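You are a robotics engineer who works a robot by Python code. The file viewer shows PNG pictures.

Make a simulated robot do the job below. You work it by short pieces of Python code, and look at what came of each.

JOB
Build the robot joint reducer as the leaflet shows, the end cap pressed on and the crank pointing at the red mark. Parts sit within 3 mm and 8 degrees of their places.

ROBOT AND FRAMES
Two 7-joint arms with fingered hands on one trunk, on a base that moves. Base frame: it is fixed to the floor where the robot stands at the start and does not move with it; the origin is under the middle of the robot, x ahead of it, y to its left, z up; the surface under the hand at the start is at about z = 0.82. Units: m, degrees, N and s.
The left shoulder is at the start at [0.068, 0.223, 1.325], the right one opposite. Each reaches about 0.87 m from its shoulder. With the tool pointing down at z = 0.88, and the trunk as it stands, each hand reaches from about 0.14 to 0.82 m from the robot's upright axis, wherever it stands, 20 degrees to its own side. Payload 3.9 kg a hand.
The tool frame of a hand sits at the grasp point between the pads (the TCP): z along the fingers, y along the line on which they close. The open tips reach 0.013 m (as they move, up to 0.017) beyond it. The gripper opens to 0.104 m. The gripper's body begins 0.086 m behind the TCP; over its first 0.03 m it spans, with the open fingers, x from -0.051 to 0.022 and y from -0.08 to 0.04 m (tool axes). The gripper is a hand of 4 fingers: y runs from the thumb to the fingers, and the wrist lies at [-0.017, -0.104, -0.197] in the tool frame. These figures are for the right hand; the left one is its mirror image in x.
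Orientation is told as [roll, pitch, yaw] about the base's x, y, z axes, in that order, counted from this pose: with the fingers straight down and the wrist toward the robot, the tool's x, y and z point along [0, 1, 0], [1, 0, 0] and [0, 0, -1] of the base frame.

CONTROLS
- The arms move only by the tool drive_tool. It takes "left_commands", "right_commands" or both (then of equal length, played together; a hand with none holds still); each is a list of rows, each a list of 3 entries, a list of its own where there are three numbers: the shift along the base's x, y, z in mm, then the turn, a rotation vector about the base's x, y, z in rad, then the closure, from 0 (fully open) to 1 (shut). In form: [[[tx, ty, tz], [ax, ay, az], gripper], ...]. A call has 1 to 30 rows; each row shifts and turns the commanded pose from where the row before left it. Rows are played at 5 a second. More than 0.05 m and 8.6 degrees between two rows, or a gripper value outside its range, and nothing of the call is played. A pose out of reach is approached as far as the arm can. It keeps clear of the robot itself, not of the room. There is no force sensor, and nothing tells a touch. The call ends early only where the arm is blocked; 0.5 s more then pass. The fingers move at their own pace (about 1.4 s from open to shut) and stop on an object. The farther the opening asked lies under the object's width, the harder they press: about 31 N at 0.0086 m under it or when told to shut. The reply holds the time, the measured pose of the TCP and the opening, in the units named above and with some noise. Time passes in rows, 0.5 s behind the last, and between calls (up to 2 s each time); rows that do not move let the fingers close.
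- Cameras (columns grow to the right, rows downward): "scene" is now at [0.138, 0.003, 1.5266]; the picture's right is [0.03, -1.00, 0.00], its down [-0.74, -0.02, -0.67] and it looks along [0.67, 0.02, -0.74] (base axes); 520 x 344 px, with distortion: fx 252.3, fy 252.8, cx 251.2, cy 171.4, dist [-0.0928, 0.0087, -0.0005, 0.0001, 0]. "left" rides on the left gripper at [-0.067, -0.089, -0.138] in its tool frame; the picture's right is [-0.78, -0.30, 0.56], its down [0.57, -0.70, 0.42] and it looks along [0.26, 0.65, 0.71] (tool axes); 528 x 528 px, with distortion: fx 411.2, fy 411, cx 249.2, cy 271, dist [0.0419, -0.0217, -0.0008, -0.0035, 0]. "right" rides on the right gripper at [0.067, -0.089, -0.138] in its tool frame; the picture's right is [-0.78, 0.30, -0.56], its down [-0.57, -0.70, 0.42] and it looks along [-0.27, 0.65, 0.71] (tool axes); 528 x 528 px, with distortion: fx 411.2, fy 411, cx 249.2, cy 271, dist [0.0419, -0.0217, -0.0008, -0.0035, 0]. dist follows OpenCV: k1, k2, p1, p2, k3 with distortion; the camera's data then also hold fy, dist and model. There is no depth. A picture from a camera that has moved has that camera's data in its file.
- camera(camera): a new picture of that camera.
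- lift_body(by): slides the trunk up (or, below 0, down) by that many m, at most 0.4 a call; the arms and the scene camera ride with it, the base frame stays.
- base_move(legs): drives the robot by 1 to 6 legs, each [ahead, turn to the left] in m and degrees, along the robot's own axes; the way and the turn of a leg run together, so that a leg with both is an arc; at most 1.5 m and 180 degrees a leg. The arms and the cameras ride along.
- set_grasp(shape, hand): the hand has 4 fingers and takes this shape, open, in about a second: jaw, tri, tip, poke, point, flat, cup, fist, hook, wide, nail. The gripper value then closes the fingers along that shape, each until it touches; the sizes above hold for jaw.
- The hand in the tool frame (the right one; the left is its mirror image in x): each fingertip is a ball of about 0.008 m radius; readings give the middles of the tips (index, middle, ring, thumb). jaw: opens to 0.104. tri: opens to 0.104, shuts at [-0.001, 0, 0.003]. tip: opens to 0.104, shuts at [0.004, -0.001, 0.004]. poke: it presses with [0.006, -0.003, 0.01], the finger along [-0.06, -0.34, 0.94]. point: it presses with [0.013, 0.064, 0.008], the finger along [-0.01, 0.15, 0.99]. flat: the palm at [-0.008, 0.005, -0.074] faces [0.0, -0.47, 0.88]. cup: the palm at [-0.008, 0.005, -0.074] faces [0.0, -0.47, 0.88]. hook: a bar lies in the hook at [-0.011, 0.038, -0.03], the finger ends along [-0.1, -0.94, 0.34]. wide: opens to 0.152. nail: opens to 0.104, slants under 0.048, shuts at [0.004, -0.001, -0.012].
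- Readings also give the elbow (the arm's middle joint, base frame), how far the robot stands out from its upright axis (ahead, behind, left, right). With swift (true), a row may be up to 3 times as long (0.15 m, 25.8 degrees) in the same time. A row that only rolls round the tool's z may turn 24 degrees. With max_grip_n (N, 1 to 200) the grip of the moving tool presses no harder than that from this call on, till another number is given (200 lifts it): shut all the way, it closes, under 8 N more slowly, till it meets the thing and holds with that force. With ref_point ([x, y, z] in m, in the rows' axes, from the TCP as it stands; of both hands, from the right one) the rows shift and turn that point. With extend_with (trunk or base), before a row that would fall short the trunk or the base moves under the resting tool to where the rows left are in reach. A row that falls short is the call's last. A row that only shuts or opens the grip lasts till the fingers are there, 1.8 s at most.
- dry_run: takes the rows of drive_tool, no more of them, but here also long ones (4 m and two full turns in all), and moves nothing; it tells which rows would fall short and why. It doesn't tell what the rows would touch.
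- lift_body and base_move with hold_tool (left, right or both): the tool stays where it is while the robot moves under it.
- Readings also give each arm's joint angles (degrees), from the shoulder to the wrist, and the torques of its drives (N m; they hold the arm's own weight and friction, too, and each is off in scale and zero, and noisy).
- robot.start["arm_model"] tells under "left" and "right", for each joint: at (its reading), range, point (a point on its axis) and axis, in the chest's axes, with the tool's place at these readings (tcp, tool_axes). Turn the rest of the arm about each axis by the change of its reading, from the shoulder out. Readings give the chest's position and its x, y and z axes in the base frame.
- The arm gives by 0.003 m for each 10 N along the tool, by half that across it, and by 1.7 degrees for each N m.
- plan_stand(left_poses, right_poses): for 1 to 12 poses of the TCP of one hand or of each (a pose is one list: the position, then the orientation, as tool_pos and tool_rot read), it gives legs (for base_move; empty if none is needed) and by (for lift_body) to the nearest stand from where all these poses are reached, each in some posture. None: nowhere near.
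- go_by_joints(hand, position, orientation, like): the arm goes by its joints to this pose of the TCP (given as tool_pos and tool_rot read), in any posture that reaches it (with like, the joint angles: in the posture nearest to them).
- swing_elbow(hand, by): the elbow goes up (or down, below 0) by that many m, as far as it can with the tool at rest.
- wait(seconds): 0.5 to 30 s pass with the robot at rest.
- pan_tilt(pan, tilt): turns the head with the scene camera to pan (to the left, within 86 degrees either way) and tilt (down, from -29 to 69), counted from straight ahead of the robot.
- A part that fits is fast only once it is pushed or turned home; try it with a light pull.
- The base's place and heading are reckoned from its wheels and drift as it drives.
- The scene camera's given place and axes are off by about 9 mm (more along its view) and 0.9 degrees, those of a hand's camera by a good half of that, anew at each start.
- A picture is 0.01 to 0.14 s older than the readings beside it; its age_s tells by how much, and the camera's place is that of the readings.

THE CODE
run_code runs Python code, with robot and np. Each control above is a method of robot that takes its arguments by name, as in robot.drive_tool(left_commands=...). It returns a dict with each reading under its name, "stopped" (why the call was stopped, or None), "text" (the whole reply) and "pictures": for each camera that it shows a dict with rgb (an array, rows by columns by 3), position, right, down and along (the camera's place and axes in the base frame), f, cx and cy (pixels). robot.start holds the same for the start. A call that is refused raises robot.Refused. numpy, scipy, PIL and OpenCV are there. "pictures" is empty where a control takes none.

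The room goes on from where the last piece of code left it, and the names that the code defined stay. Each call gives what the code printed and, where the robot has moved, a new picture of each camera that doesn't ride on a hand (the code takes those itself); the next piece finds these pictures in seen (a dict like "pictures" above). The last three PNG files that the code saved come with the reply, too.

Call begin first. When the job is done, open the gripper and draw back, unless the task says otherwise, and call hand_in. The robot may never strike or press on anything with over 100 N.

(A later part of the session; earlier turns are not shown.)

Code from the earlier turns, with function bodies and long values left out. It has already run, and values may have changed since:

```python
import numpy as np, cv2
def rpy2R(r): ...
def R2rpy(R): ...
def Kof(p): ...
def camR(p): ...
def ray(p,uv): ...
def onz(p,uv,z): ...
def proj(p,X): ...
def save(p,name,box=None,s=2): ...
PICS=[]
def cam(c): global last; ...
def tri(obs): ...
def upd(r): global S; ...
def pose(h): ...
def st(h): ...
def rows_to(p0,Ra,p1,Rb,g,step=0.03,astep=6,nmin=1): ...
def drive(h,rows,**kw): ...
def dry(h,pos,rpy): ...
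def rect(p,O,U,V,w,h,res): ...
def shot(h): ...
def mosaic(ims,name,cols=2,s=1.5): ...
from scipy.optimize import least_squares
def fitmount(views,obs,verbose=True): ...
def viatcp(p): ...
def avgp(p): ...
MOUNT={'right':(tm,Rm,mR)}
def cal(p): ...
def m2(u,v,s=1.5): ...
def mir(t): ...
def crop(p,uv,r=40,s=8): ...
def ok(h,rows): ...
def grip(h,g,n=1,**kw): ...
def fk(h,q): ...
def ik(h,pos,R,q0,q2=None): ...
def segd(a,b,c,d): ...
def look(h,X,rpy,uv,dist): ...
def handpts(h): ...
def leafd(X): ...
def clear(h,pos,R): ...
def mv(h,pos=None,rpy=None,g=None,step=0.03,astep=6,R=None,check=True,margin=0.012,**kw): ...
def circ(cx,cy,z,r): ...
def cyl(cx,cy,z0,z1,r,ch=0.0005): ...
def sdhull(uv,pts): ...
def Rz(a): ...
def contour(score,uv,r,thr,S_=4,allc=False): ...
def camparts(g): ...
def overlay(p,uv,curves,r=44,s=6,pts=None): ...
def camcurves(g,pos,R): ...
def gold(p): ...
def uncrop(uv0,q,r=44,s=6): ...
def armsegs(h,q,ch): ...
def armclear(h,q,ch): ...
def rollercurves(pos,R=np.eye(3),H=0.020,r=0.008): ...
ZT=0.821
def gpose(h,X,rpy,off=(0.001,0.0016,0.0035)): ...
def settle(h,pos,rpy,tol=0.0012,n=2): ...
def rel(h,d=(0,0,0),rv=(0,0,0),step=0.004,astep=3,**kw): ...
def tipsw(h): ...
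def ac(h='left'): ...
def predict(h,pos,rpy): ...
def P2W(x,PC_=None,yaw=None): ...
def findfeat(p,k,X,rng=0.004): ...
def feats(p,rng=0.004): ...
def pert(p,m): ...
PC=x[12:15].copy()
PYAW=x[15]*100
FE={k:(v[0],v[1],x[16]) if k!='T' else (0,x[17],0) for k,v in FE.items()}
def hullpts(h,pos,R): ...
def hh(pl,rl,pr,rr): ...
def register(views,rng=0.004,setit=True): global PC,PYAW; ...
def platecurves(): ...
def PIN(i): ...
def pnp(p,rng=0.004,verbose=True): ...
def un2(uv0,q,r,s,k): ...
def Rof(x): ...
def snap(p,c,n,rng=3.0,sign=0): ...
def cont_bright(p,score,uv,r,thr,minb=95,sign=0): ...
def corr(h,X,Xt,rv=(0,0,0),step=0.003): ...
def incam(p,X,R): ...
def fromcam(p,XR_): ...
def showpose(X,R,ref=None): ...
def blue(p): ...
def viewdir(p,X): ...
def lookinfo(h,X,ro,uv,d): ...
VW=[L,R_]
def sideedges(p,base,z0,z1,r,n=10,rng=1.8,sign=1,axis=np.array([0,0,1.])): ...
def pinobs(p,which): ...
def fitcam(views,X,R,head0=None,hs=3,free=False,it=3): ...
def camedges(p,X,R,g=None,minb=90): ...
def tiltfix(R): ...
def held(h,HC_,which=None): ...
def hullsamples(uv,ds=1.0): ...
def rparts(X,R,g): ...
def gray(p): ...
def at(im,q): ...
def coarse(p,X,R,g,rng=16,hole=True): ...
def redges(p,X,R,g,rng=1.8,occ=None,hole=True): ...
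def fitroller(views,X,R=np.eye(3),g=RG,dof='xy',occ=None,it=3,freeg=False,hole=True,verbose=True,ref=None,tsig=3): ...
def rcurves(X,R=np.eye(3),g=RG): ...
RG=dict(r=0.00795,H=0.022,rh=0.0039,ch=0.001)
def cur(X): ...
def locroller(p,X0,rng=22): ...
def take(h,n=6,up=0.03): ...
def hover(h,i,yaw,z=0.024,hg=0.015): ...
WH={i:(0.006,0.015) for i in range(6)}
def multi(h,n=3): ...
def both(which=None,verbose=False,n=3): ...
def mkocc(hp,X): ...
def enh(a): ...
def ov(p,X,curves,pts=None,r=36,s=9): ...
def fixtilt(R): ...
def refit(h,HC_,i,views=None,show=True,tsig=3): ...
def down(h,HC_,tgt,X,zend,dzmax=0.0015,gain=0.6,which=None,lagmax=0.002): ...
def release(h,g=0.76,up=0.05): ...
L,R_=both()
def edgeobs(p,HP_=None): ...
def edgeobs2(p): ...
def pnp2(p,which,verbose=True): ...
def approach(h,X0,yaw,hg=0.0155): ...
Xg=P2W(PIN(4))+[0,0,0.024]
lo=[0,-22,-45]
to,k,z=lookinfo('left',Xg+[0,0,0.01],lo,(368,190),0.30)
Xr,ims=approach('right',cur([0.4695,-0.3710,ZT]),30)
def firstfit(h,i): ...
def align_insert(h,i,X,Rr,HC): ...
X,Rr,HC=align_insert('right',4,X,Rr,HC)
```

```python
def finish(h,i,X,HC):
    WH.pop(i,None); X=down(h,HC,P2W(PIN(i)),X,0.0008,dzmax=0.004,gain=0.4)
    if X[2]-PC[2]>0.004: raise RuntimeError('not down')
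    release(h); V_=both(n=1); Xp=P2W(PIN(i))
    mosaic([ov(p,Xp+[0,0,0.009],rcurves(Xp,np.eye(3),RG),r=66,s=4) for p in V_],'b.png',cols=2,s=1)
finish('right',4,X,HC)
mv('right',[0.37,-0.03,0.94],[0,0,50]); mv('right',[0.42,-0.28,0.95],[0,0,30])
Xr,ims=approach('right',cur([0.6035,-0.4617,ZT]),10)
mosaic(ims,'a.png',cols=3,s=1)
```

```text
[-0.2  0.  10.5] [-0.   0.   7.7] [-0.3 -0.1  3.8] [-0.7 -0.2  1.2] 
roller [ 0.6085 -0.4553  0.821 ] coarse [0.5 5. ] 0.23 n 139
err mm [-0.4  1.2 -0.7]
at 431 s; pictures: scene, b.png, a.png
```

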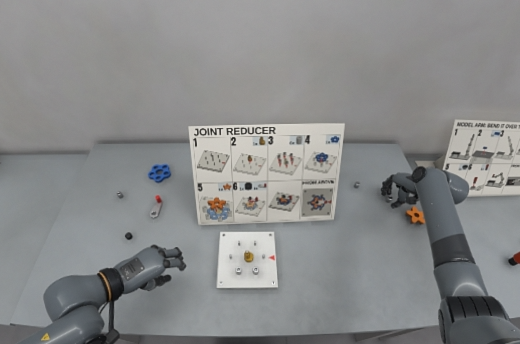

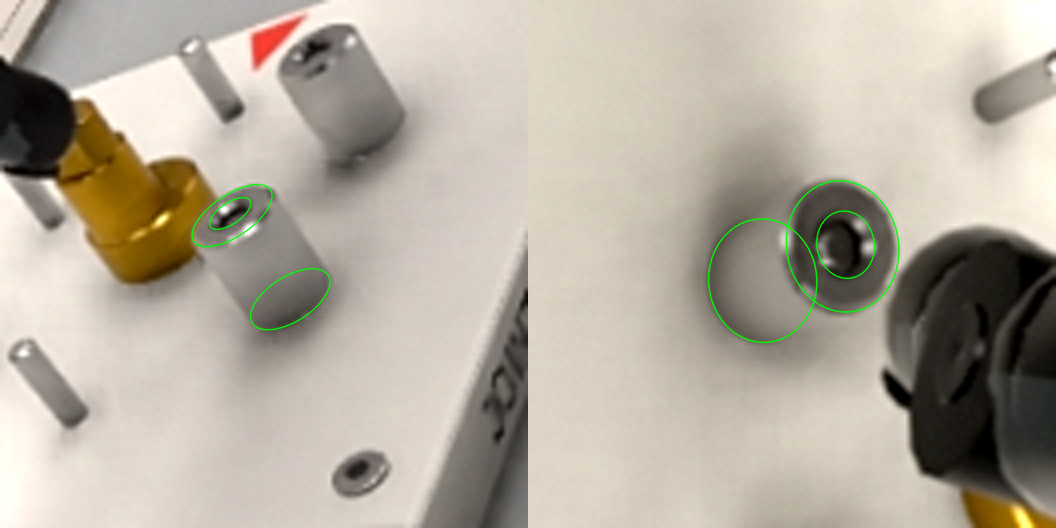

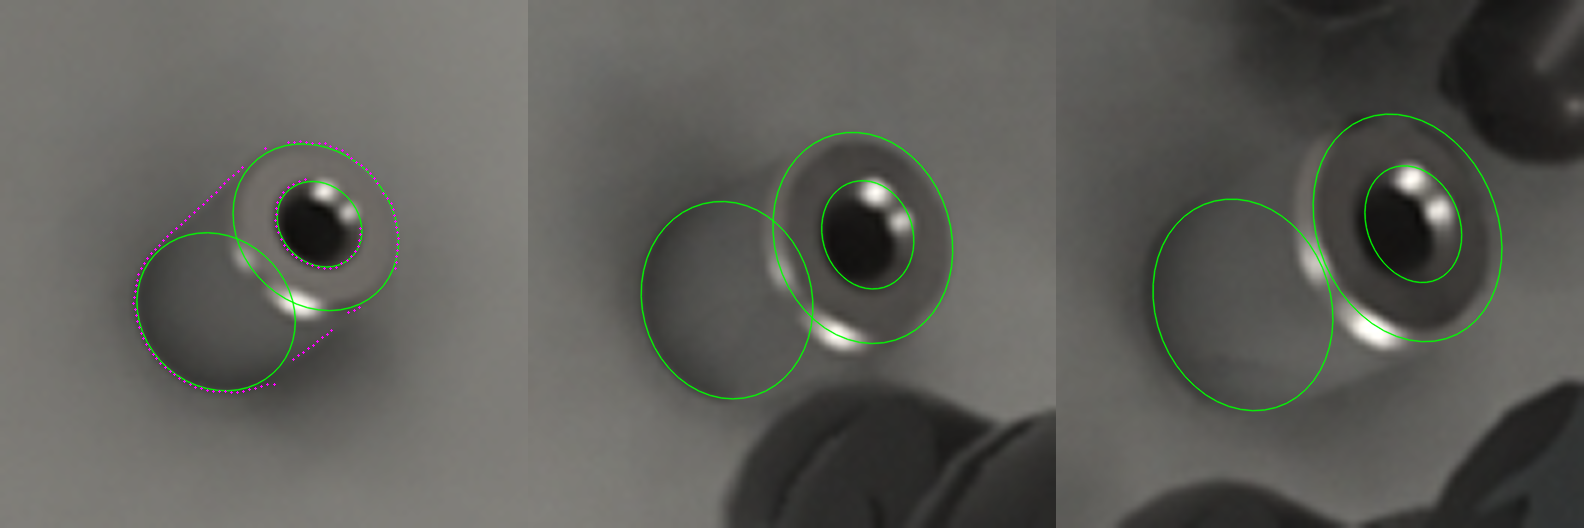

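```python
old=[p for p in PICS if p['name']=='left'][-1]; old=pnp2(cal(old),WH,False)
L=pnp2(cal(multi('left')),WH); X5p=P2W(PIN(5))
mosaic([ov(p,X5p+[0,0,0.011],c,r=44,s=7) for p in(old,L) for c in([],rcurves(X5p,np.eye(3),RG))],'a.png',cols=2,s=1)
```

```text
left ['SFL', 'SNR', 'SNL', 'T'] [0, 1, 2, 3] [ 0.01  0.01 -0.04  0.  ] [0, 0, 0, 0, 3, 3] [0.  0.1 0.1 0.1 0.4 0.2]
at 431 s; pictures: a.png
```

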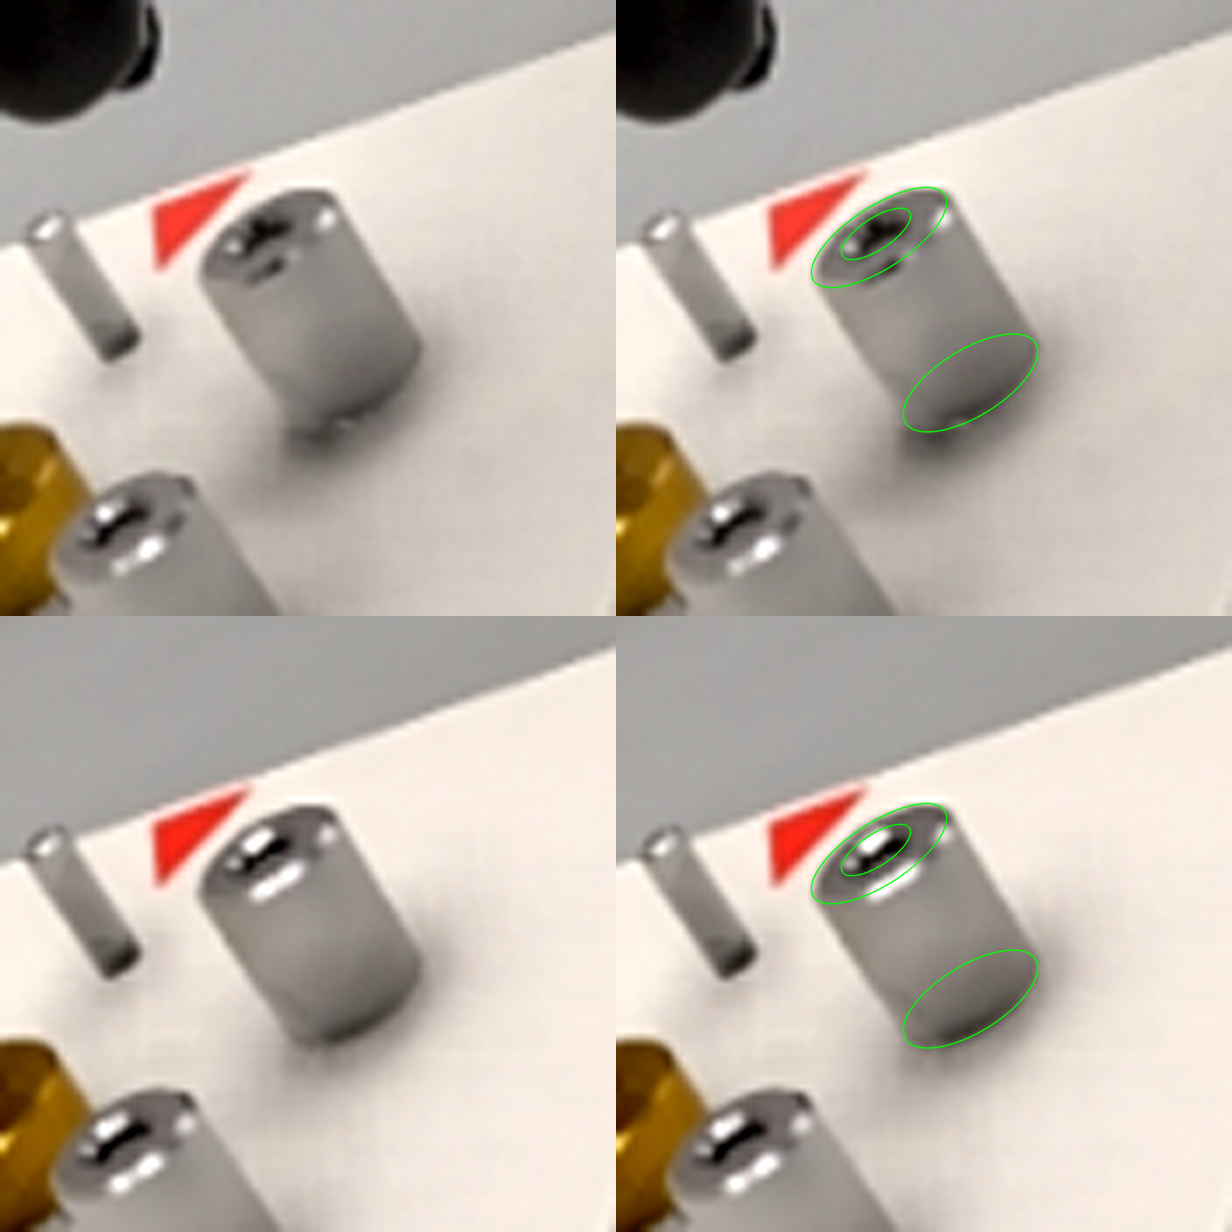

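```python
rel('right',(0,-0.0003,0.0005)); a,b=take('right')
upd(robot.swing_elbow(hand='left',by=-0.06)); st('left')
Xg=P2W(PIN(3))+[0,0,0.024]; lo=[0,-20,-45]; to,k,z=lookinfo('left',Xg+[0,0,0.01],lo,(368,190),0.305); print(hh(to,lo,Xg+[0,0,0.02],[0,0,55]))
mv('left',to,lo); st('left')
mv('right',[0.60,-0.45,0.925]); mv('right',[0.44,-0.28,0.925],[0,0,35])
hover('right',3,55,z=0.025); st('right')
X,Rr,HC=firstfit('right',3)
```

```text
[[0.0068, 0.0075, 0.004], [-0.0112, 0.0098, 0.0042], [-0.0303, -0.0049, -0.0643], [0.0, -0.0143, 0.0027]]
[[0.0068, 0.0075, 0.004], [-0.0112, 0.0098, 0.0042], [-0.0296, -0.0039, -0.0641], [0.0, -0.0143, 0.0027]] 0.0078
left [0.3398 0.1918 0.9091] [0.3, -21.7, -45.4] w 0.0263 q [-41.7, 41.6, -13.2, 137.5, 59.0, -30.9, -42.1] t 437.7
[0, -20, -45] (368, 190) [0.376 0.217 0.917] view (np.float64(-50.0), np.float64(29.0), np.float64(0.299)) zmin 0.886 hh 0.548 [0.436 0.133]
0.038
left [0.3745 0.2147 0.9164] [-0.3, -20.3, -44.6] w 0.0263 q [-34.9, 43.8, -10.1, 134.3, 61.9, -34.7, -37.6] t 438.5
right [0.4046 0.0631 0.8803] [-0.1, -0.1, 54.9] w 0.0072 q [-2.4, 12.8, -47.6, 113.2, 10.2, -65.2, -5.2] t 447.5
prior [-0.2  0.1 24.9]
87 pos [ 0.85 -1.3  22.8 ] tilt about x,y [-3.9  1.2] head -0.0
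86 pos [ 0.85 -1.29 22.79] tilt about x,y [-3.7  1.3] head -0.0
86 pos [ 0.85 -1.29 22.79] tilt about x,y [-3.7  1.3] head -0.0
86 pos [ 0.85 -1.29 22.79] tilt about x,y [-3.7  1.3] head -0.0
at 448 s; pictures: scene, a.png
```

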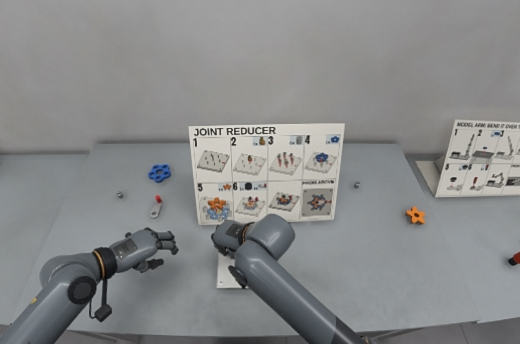

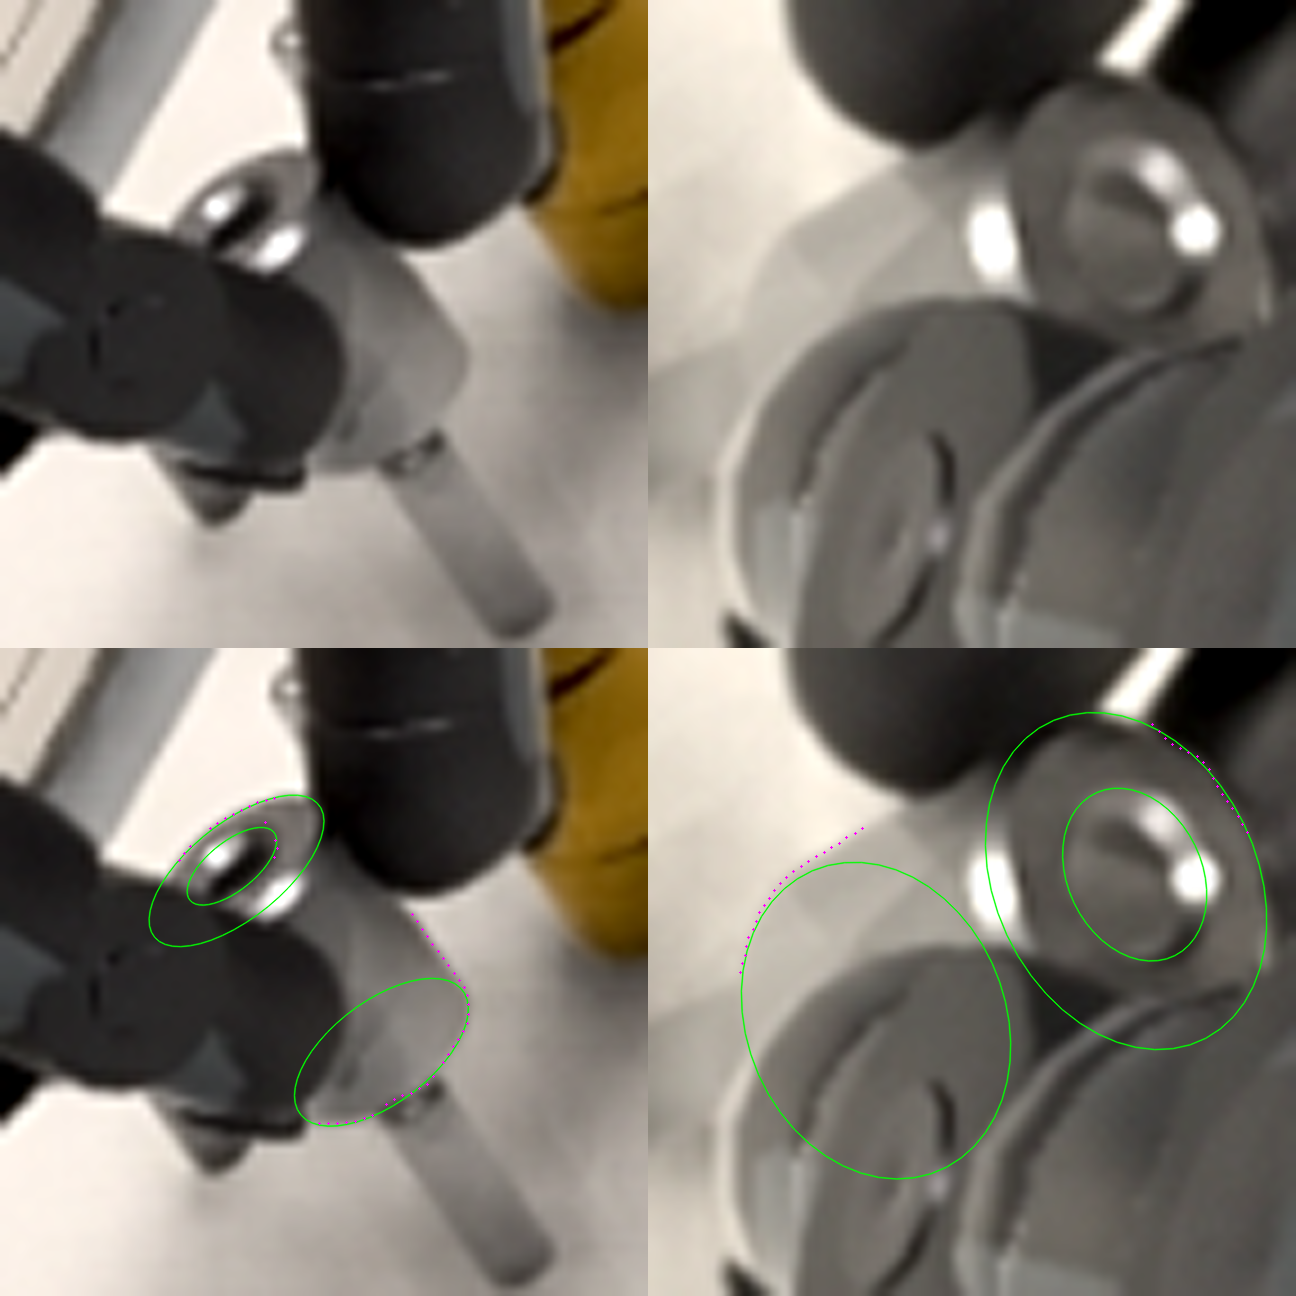

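```python
X,Rr,HC=align_insert('right',3,X,Rr,HC)
```

```text
rigid pos [ 1.12  0.09 21.33] tilt about x,y [-1.6  0.3] head -0.0
pos [ 0.95  0.04 21.53] tilt about x,y [-1.3  0.8] head -0.0
  n [(50, 3), (43, 0)] med 0.11 
[ 0.4 -0.6 20. ] [ 0.1  0.6 18.4] [ 0.1 -0.4 17.7] [-0.2  0.3 15.9] [ 0.   0.5 13.9] 
rigid pos [-0.01  0.55 13.89] tilt about x,y [-1.2  0.7] head -0.0
pos [-0.25  0.27 14.59] tilt about x,y [ 0.8 -1.6] head -0.0
  n [(41, 5), (36, 0)] med 0.16
at 458 s; pictures: scene, a.png
```

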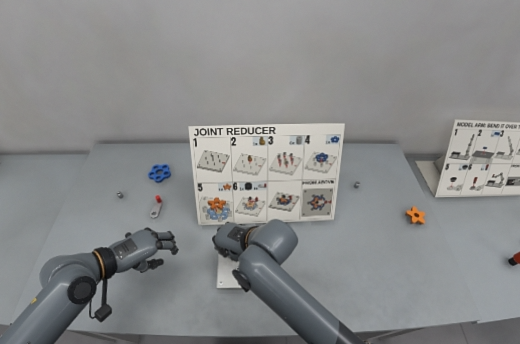

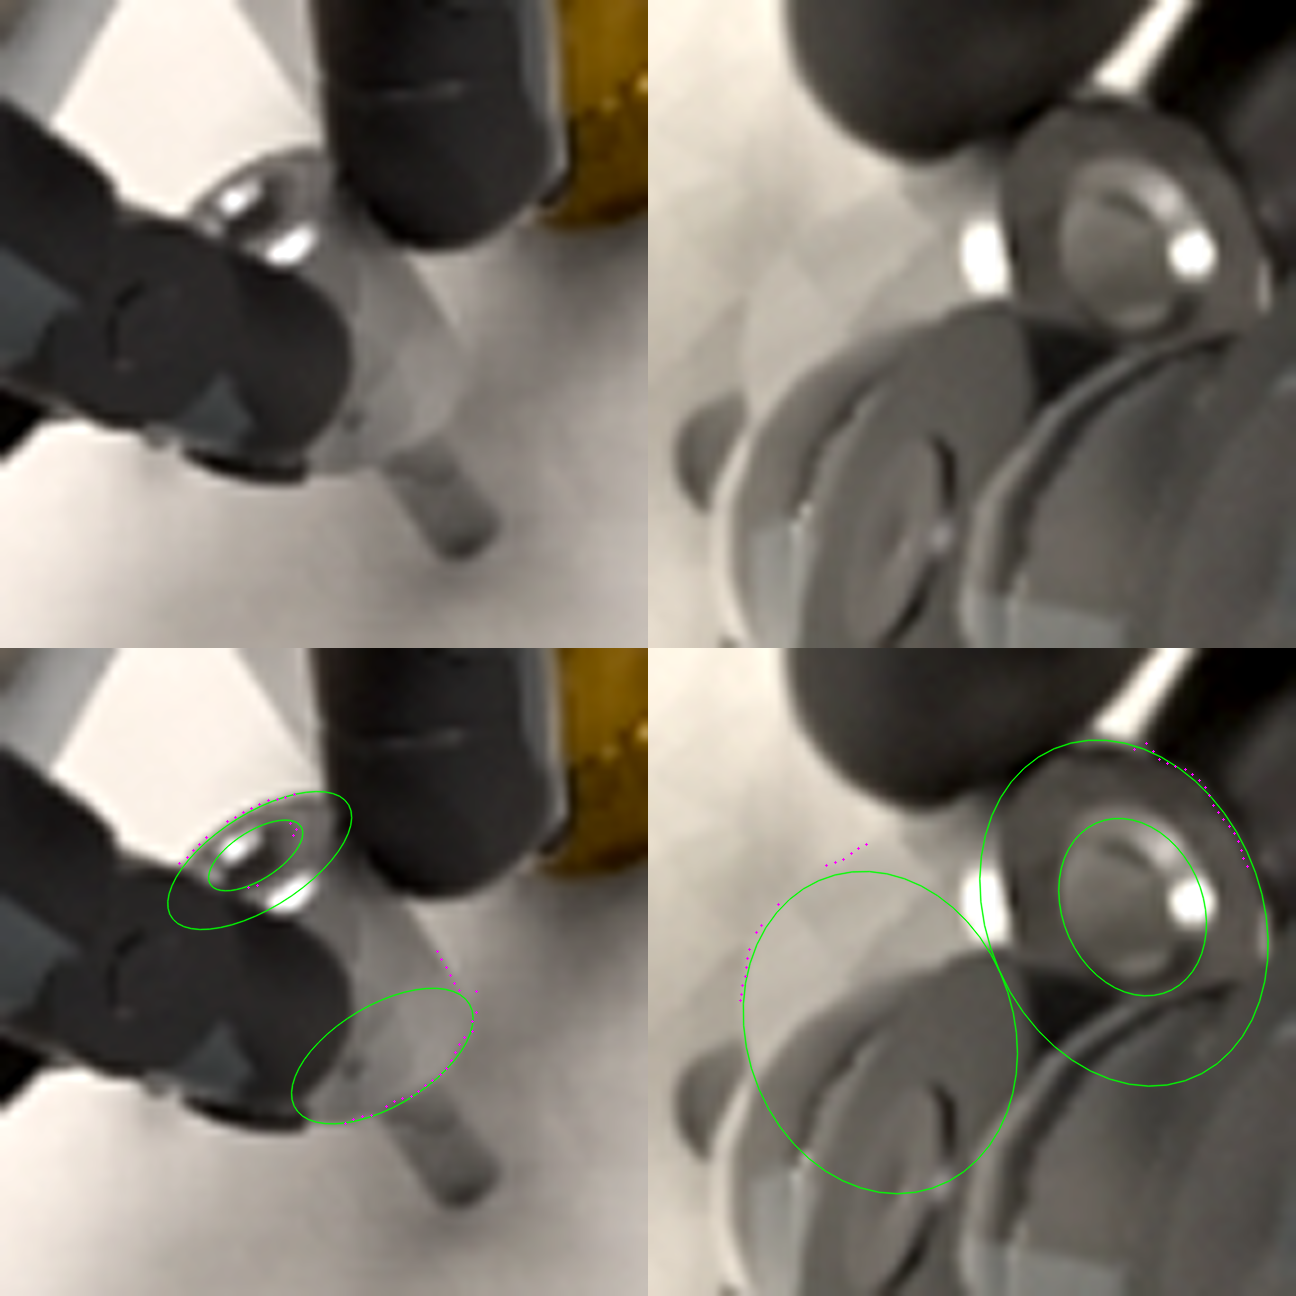

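```python
finish('right',3,X,HC)
mv('right',[0.39,-0.03,0.94],[0,0,50]); mv('right',[0.45,-0.33,0.95],[0,0,30])
Xr,ims=approach('right',cur([0.663,-0.365,ZT]),20)
mosaic(ims,'a.png',cols=3,s=1)
```

```text
[-0.6 -0.4 10.9] [-0.2  0.2  7.6] [-0.2 -0.3  3.6] [0.1 0.5 0.7] 
roller [ 0.6668 -0.3578  0.821 ] coarse [0.  5.5] 0.22 n 118
err mm [ 0.6 -1.   0.3]
at 480 s; pictures: scene, b.png, a.png
```

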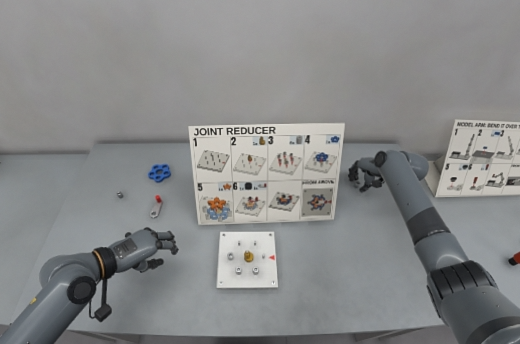

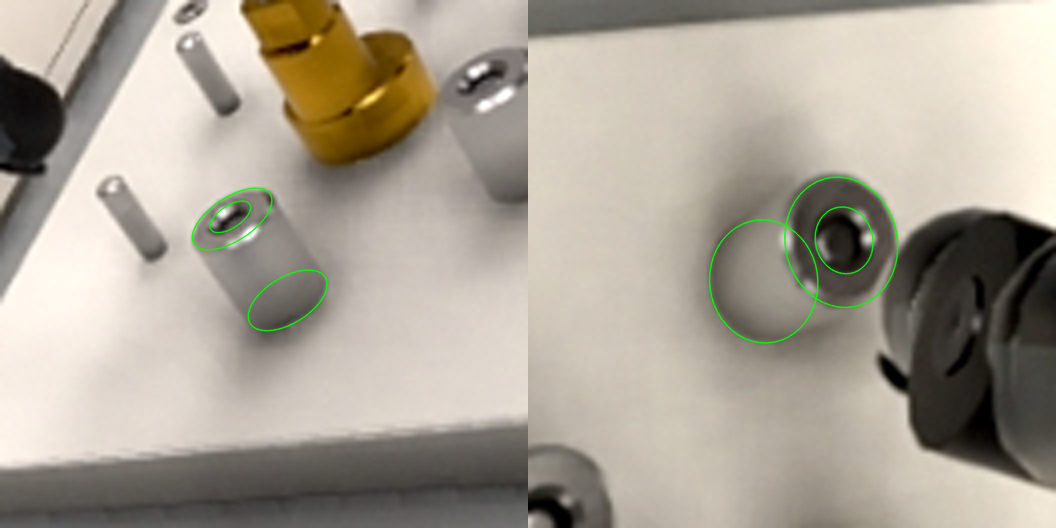

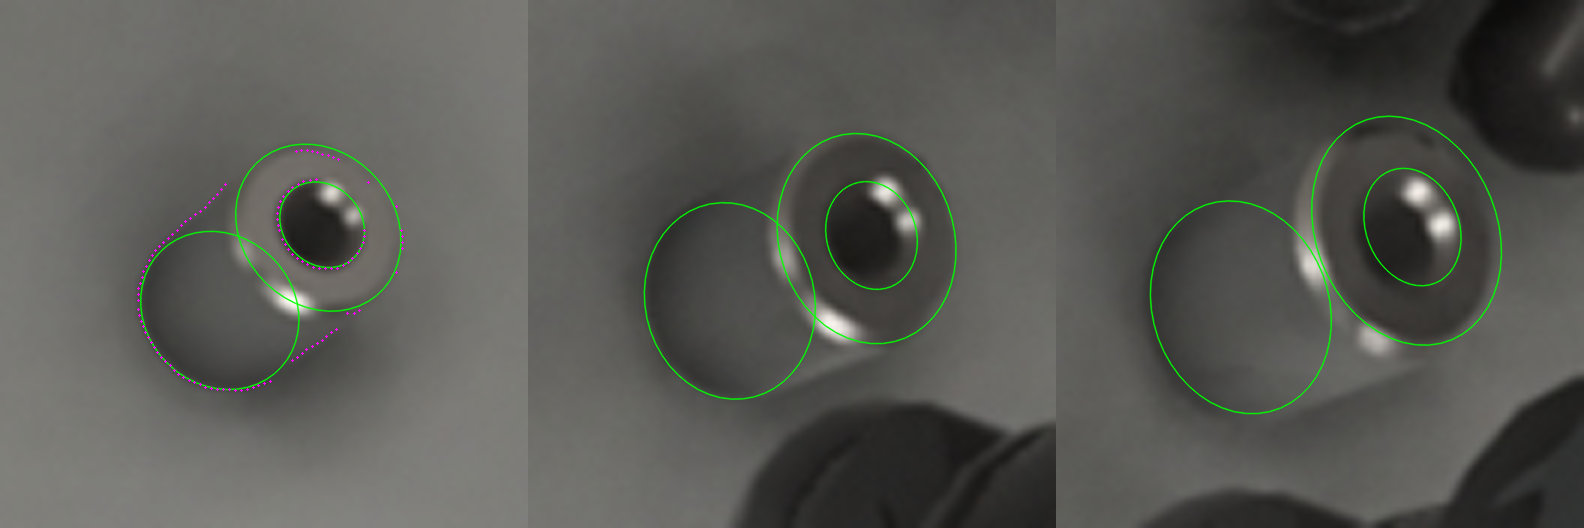

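```python
rel('right',(-0.0005,0.0005,0)); a,b=take('right')
Xg=P2W(PIN(2))+[0,0,0.024]; lo=[0,-20,-42]; to,k,z=lookinfo('left',Xg+[0,0,0.01],lo,(368,190),0.305); print(hh(to,lo,Xg+[0,0,0.02],[0,0,63]))
mv('left',to,lo); st('left')
mv('right',[0.64,-0.37,0.92]); mv('right',[0.46,-0.33,0.925],[0,0,35]); mv('right',[0.42,-0.2,0.925],[0,0,50])
hover('right',2,63,z=0.026); st('right')
X,Rr,HC=firstfit('right',2)
```

```text
[[0.0082, 0.011, 0.003], [-0.0109, 0.0105, 0.0038], [-0.0305, -0.0045, -0.064], [0.0002, -0.0143, 0.0035]]
[[0.0082, 0.011, 0.003], [-0.0109, 0.0105, 0.0038], [-0.0305, -0.0045, -0.064], [0.0002, -0.0143, 0.0035]] 0.0047
[0, -20, -42] (368, 190) [0.407 0.194 0.917] view (np.float64(-47.0), np.float64(29.0), np.float64(0.299)) zmin 0.886 hh 0.452 [0.405 0.103]
0.035
left [0.4064 0.1939 0.9162] [-0.4, -19.5, -42.4] w 0.0263 q [-28.5, 37.5, -14.8, 131.9, 49.7, -38.4, -28.9] t 486.5
right [0.441  0.0382 0.8823] [-0.2, -0.1, 63.2] w 0.0048 q [4.9, 17.3, -42.5, 110.8, 25.7, -66.0, -15.6] t 495.5
prior [-0.4 -0.8 26.2]
77 pos [-1.57 -1.69 25.72] tilt about x,y [-2.6  2.3] head -0.1
76 pos [-1.66 -1.67 25.52] tilt about x,y [-1.8  4.4] head -0.1
76 pos [-1.66 -1.67 25.53] tilt about x,y [-1.8  4.4] head -0.1
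76 pos [-1.66 -1.67 25.52] tilt about x,y [-1.8  4.4] head -0.1
at 496 s; pictures: scene, a.png
```

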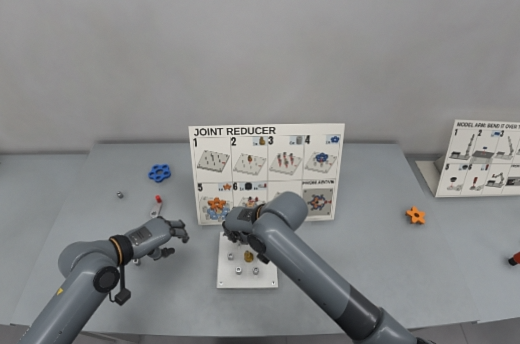

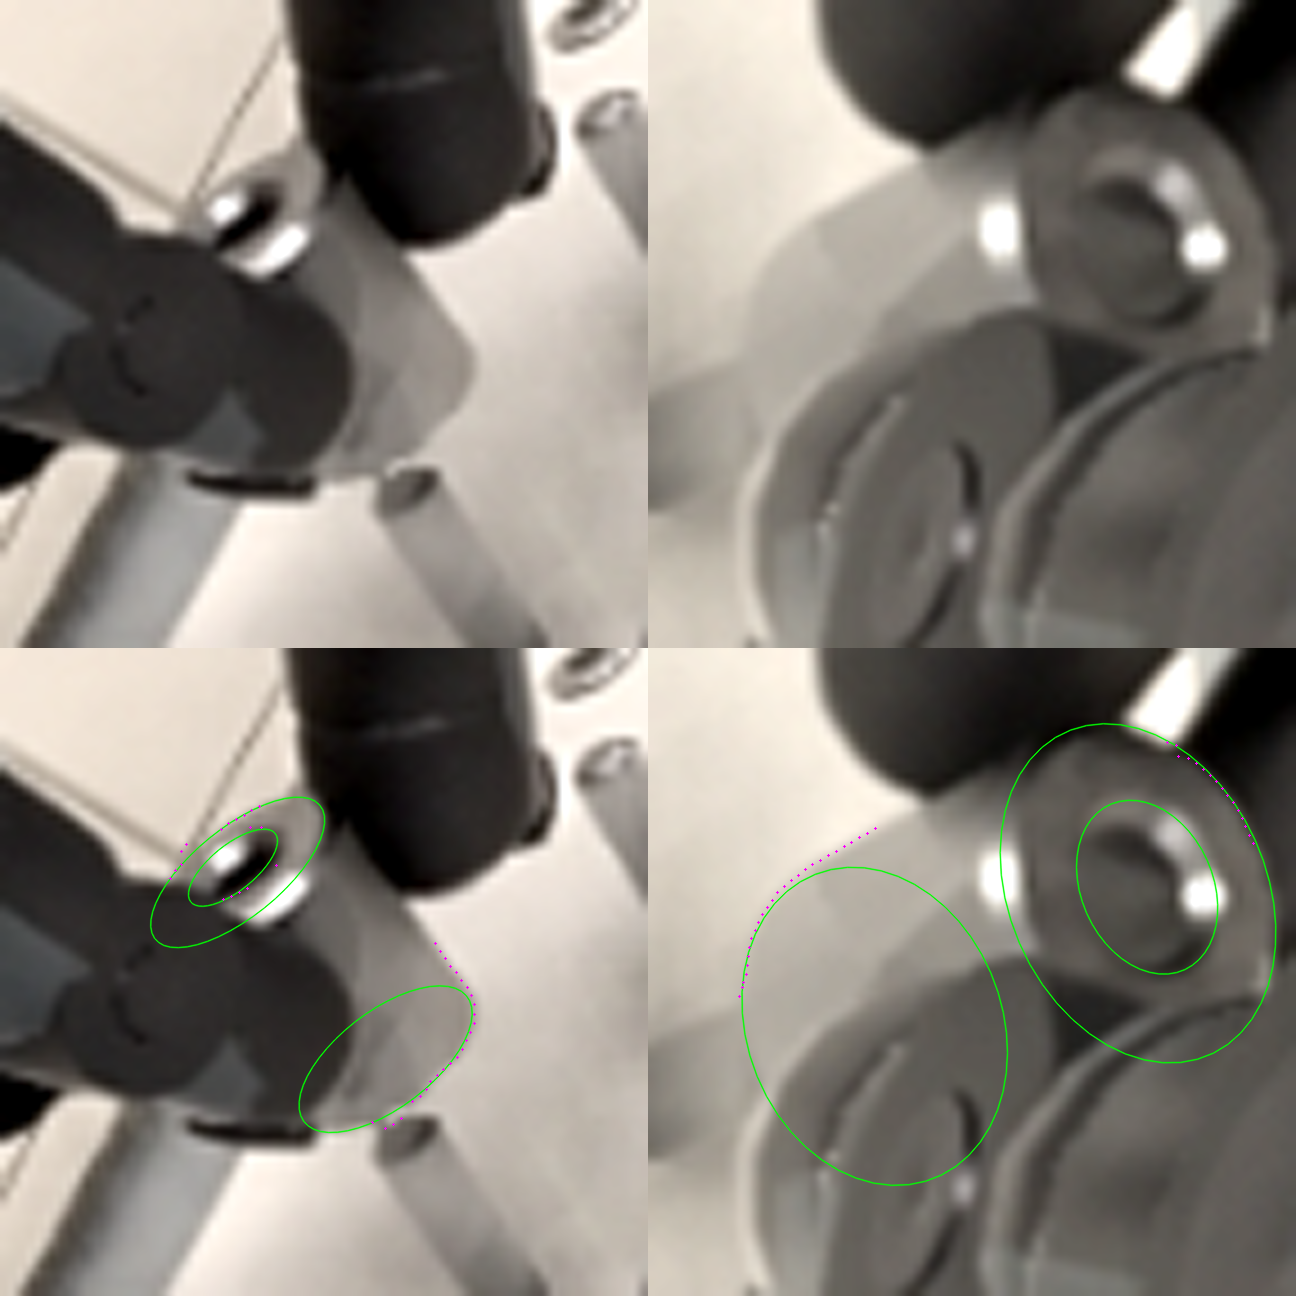

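```python
X,Rr,HC=align_insert('right',2,X,Rr,HC)
```

```text
rigid pos [-0.28 -2.06 21.77] tilt about x,y [-0.9  1. ] head -0.0
pos [ 0.75 -1.34 20.98] tilt about x,y [ 0.6 -0.2] head -0.0
  n [(49, 11), (45, 5)] med 0.16 
[-0.6 -3.  21. ] [-0.  -0.7 18.2] [-0.1  0.  17.7] [-0.1 -0.2 15.9] [ 0.3  1.2 14.9] 
rigid pos [ 0.33  1.15 14.87] tilt about x,y [ 0.7 -0.2] head -0.0
pos [ 0.47 -0.45 15.54] tilt about x,y [-3.6 -2.2] head 0.1
  n [(46, 11), (41, 3)] med 0.31
at 506 s; pictures: scene, a.png
```

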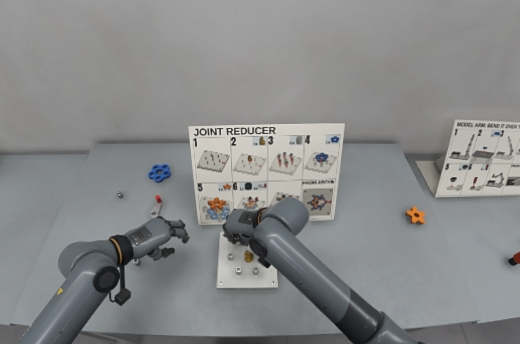

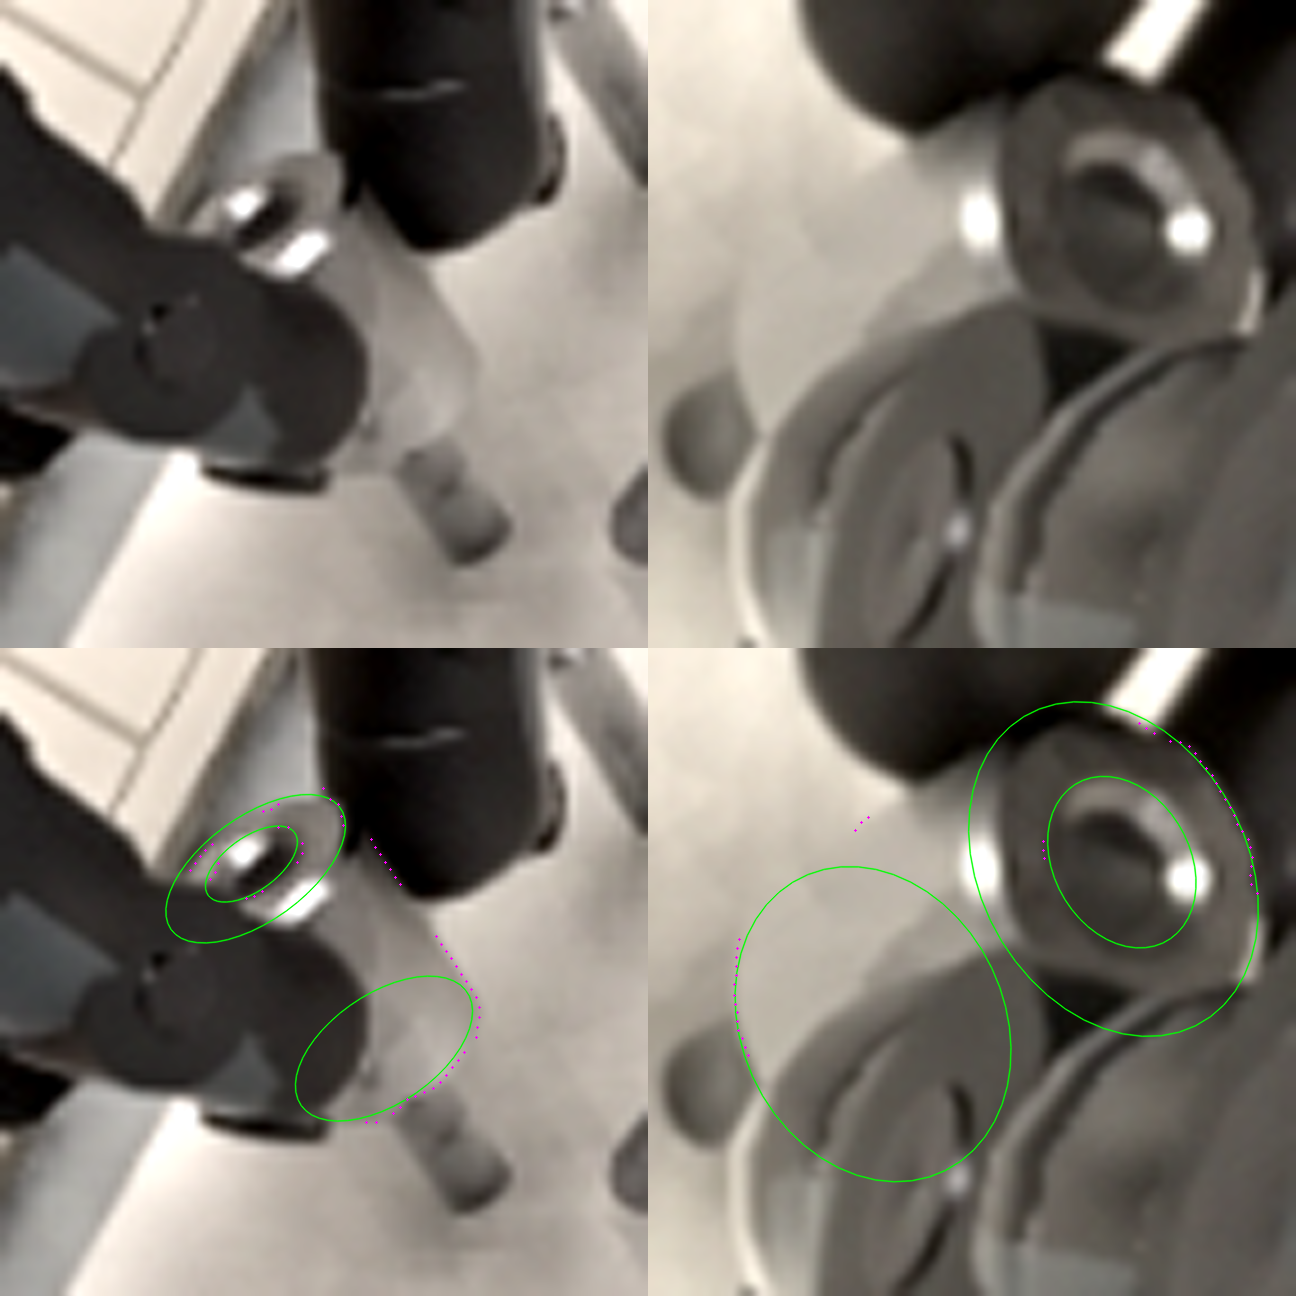

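```python
WH.pop(2); V_=both(verbose=True)
rel('right',(0,0,-0.006),step=0.002); V_=both(verbose=True); st('right')
Xp=P2W(PIN(2))
mosaic([ov(p,Xp+[0,0,0.015],rcurves(Xp+[0,0,0.009],np.eye(3),RG),r=44,s=6) for p in V_]+[V_[1]['rgb']],'a.png',cols=3,s=1)
```

```text
left ['SFL', 'T'] [0, 1] [-0.03  0.03] [0, 0] [0.2 0.2]
right [] [] [] [1, 1] [0.  0.1]
left ['SFL', 'T'] [0] [-0.] [0, 0] [0.2 0.2]
right [] [] [] [0] [0.]
right [0.4424 0.0391 0.8656] [-0.6, -2.3, 63.2] w 0.0039 q [3.6, 17.5, -42.7, 108.8, 26.0, -61.0, -17.5] t 507.7
at 508 s; pictures: scene, a.png
```

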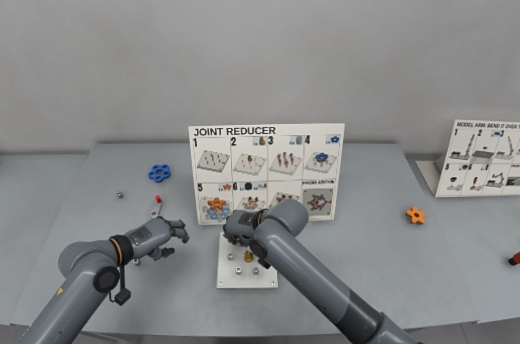

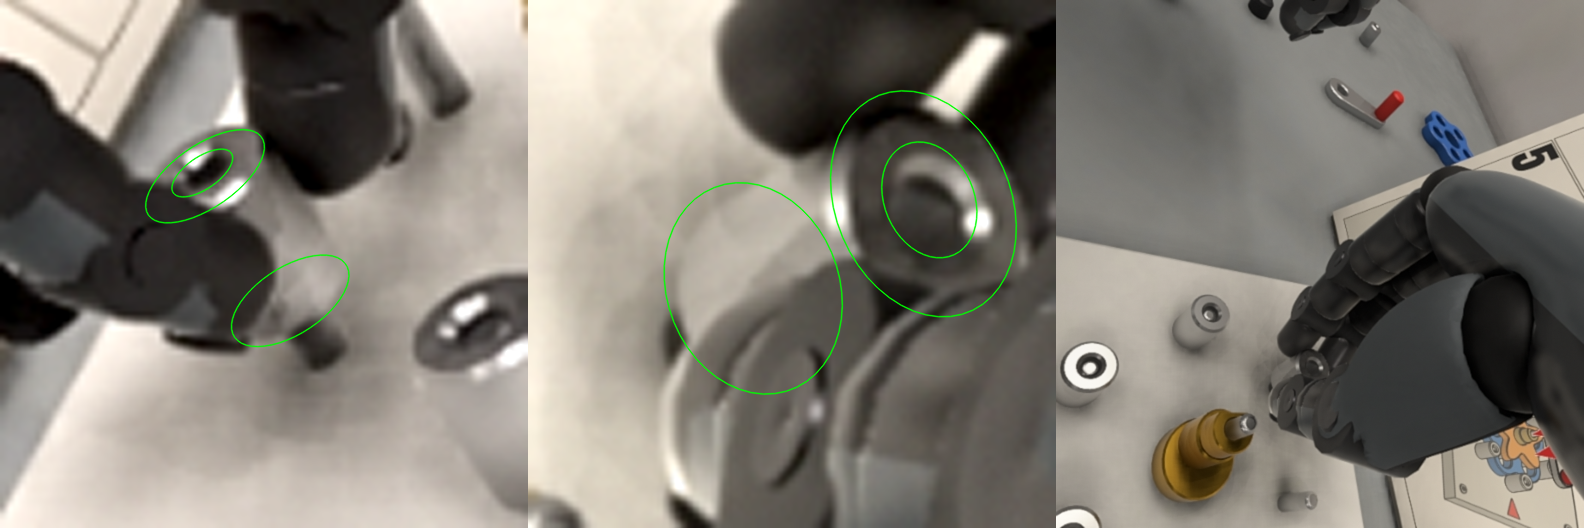

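```python
rel('right',(0,0,-0.0085),step=0.002); upd(robot.wait(seconds=0.5)); st('right')
release('right')
SEATED=[5,4,3,2]
def rollobs(p,skip=()):
    ob=[]
    for i in SEATED:
        if i in skip: continue
        X=P2W(PIN(i)); uv=proj(p,X+[0,0,0.011])[0]
        if not(25<uv[0]<503 and 25<uv[1]<503): continue
        body,ho=rparts(X,np.eye(3),RG); C,N=hullsamples(proj(p,body)); G=gray(p)
        if (at(G,C+4*N)<90).mean()>0.15: continue
        d,sc=coarse(p,X,np.eye(3),RG,3.5)
        if sc<0.18 or np.abs(d).max()>3: continue
        b2=proj(p,body)+d; C,N=hullsamples(b2); c,w=snap(p,C,N,1.6,0); c=c[w>7]
        if len(c)<40: continue
        s=least_squares(lambda t: sdhull(b2+t,c),[0,0],loss='cauchy',f_scale=0.35)
        if (np.abs(s.fun)<0.5).sum()>35: ob.append((i,X+[0,0,0.011],uv+d+s.x))
    return ob
def pnp2(p,which,verbose=True):
    q=pnp(p,verbose=False) if feats(p) else p
    o=feats(q); ob=pinobs(q,which); eb=edgeobs2(q); rb=rollobs(q)
    X=P2W([FE[k] for k in o]) if o else None; uv=np.array(list(o.values()))
    def f(m):
        c=pert(p,m); r=[(proj(c,X)-uv).ravel()/0.5] if o else []
        r+=[(proj(c,b[1])[0]-b[2])/0.8 for b in rb]
        return np.concatenate(r+[[(proj(c,b[1])[0]-b[2])@b[3]/0.25 for b in ob],[(proj(c,b[1])[0]-b[2])@b[3]/0.5 for b in eb],m[:3]/0.001,m[3:]/0.003])
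    s=least_squares(f,np.zeros(6),x_scale=0.001,loss='soft_l1',f_scale=1.5); q2=pert(p,s.x)
    if verbose: print(p['name'],list(o),[b[0] for b in ob],np.round([(proj(q2,b[1])[0]-b[2])@b[3] for b in ob],2),[b[0] for b in eb],[(b[0],(proj(q2,b[1])[0]-b[2]).round(1).tolist()) for b in rb])
    return q2
V_=both(verbose=True)
mosaic([ov(p,PC+[0,0,0.015],sum([rcurves(P2W(PIN(i)),np.eye(3),RG) for i in SEATED],[]),r=130,s=3) for p in V_],'a.png',cols=2,s=1)
```

```text
right [0.4421 0.0401 0.8547] [-0.6, -2.2, 63.2] w 0.0061 q [3.5, 17.4, -43.0, 107.2, 26.1, -59.5, -18.1] t 509.6
left ['SFL', 'SFR', 'T'] [0, 1] [0.02 0.07] [0, 0, 0, 0] [(4, [-0.5, -0.3]), (3, [-0.1, -0.4]), (2, [-0.2, 0.1])]
right ['SFL'] [] [] [0, 1, 1, 1] [(3, [-0.2, 0.6]), (2, [0.5, -0.0])]
at 514 s; pictures: scene, a.png
```

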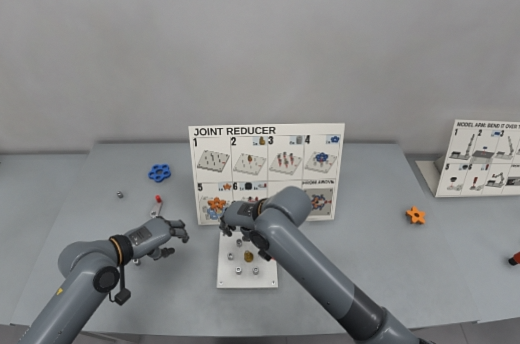

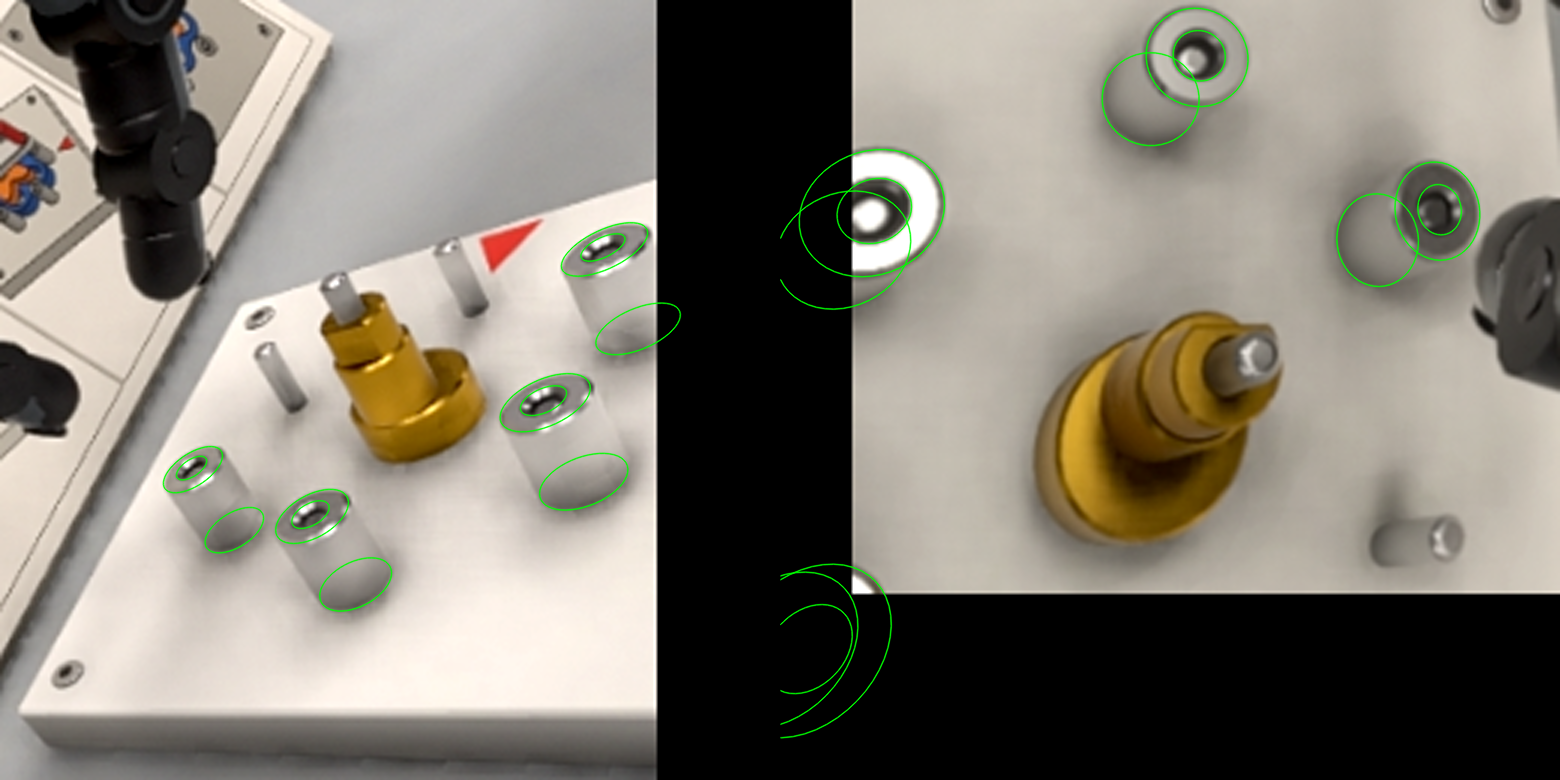

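```python
mv('right',[0.43,0.0,0.94],[0,0,55]); 
Xg=P2W(PIN(1))+[0,0,0.024]; ro=[0,-20,42]; to,k,z=lookinfo('right',Xg+[0,0,0.01],ro,(130,190),0.305); print(hh(Xg+[0,0,0.02],[0,0,-60],to,ro))
mv('right',[0.41,-0.13,0.94],[0,-10,45]); mv('right',to,ro); st('right')
mv('left',[0.40,0.27,0.93],[0,0,-40]); st('left')
Xr,ims=approach('left',cur([0.3873,0.3178,ZT]),-35)
mosaic(ims,'a.png',cols=3,s=1)
```

```text
[0, -20, 42] (130, 190) [ 0.394 -0.168  0.918] view (np.float64(46.0), np.float64(28.0), np.float64(0.315)) zmin 0.887 hh 0.245 [0.418 0.129]
0.051
right [ 0.3947 -0.169   0.9189] [-0.1, -19.8, 42.0] w 0.0235 q [-34.0, 34.6, -11.6, 134.5, 49.9, -38.9, -32.0] t 517.2
left [0.4015 0.2715 0.9296] [0.2, 0.0, -39.8] w 0.0263 q [-23.2, 44.4, -8.3, 133.1, 46.4, -59.8, -15.5] t 518.4
roller [0.3842 0.323  0.821 ] coarse [ 2.5 -0.5] 0.26 n 142
err mm [2.3 0.  0.4]
at 526 s; pictures: scene, a.png
```

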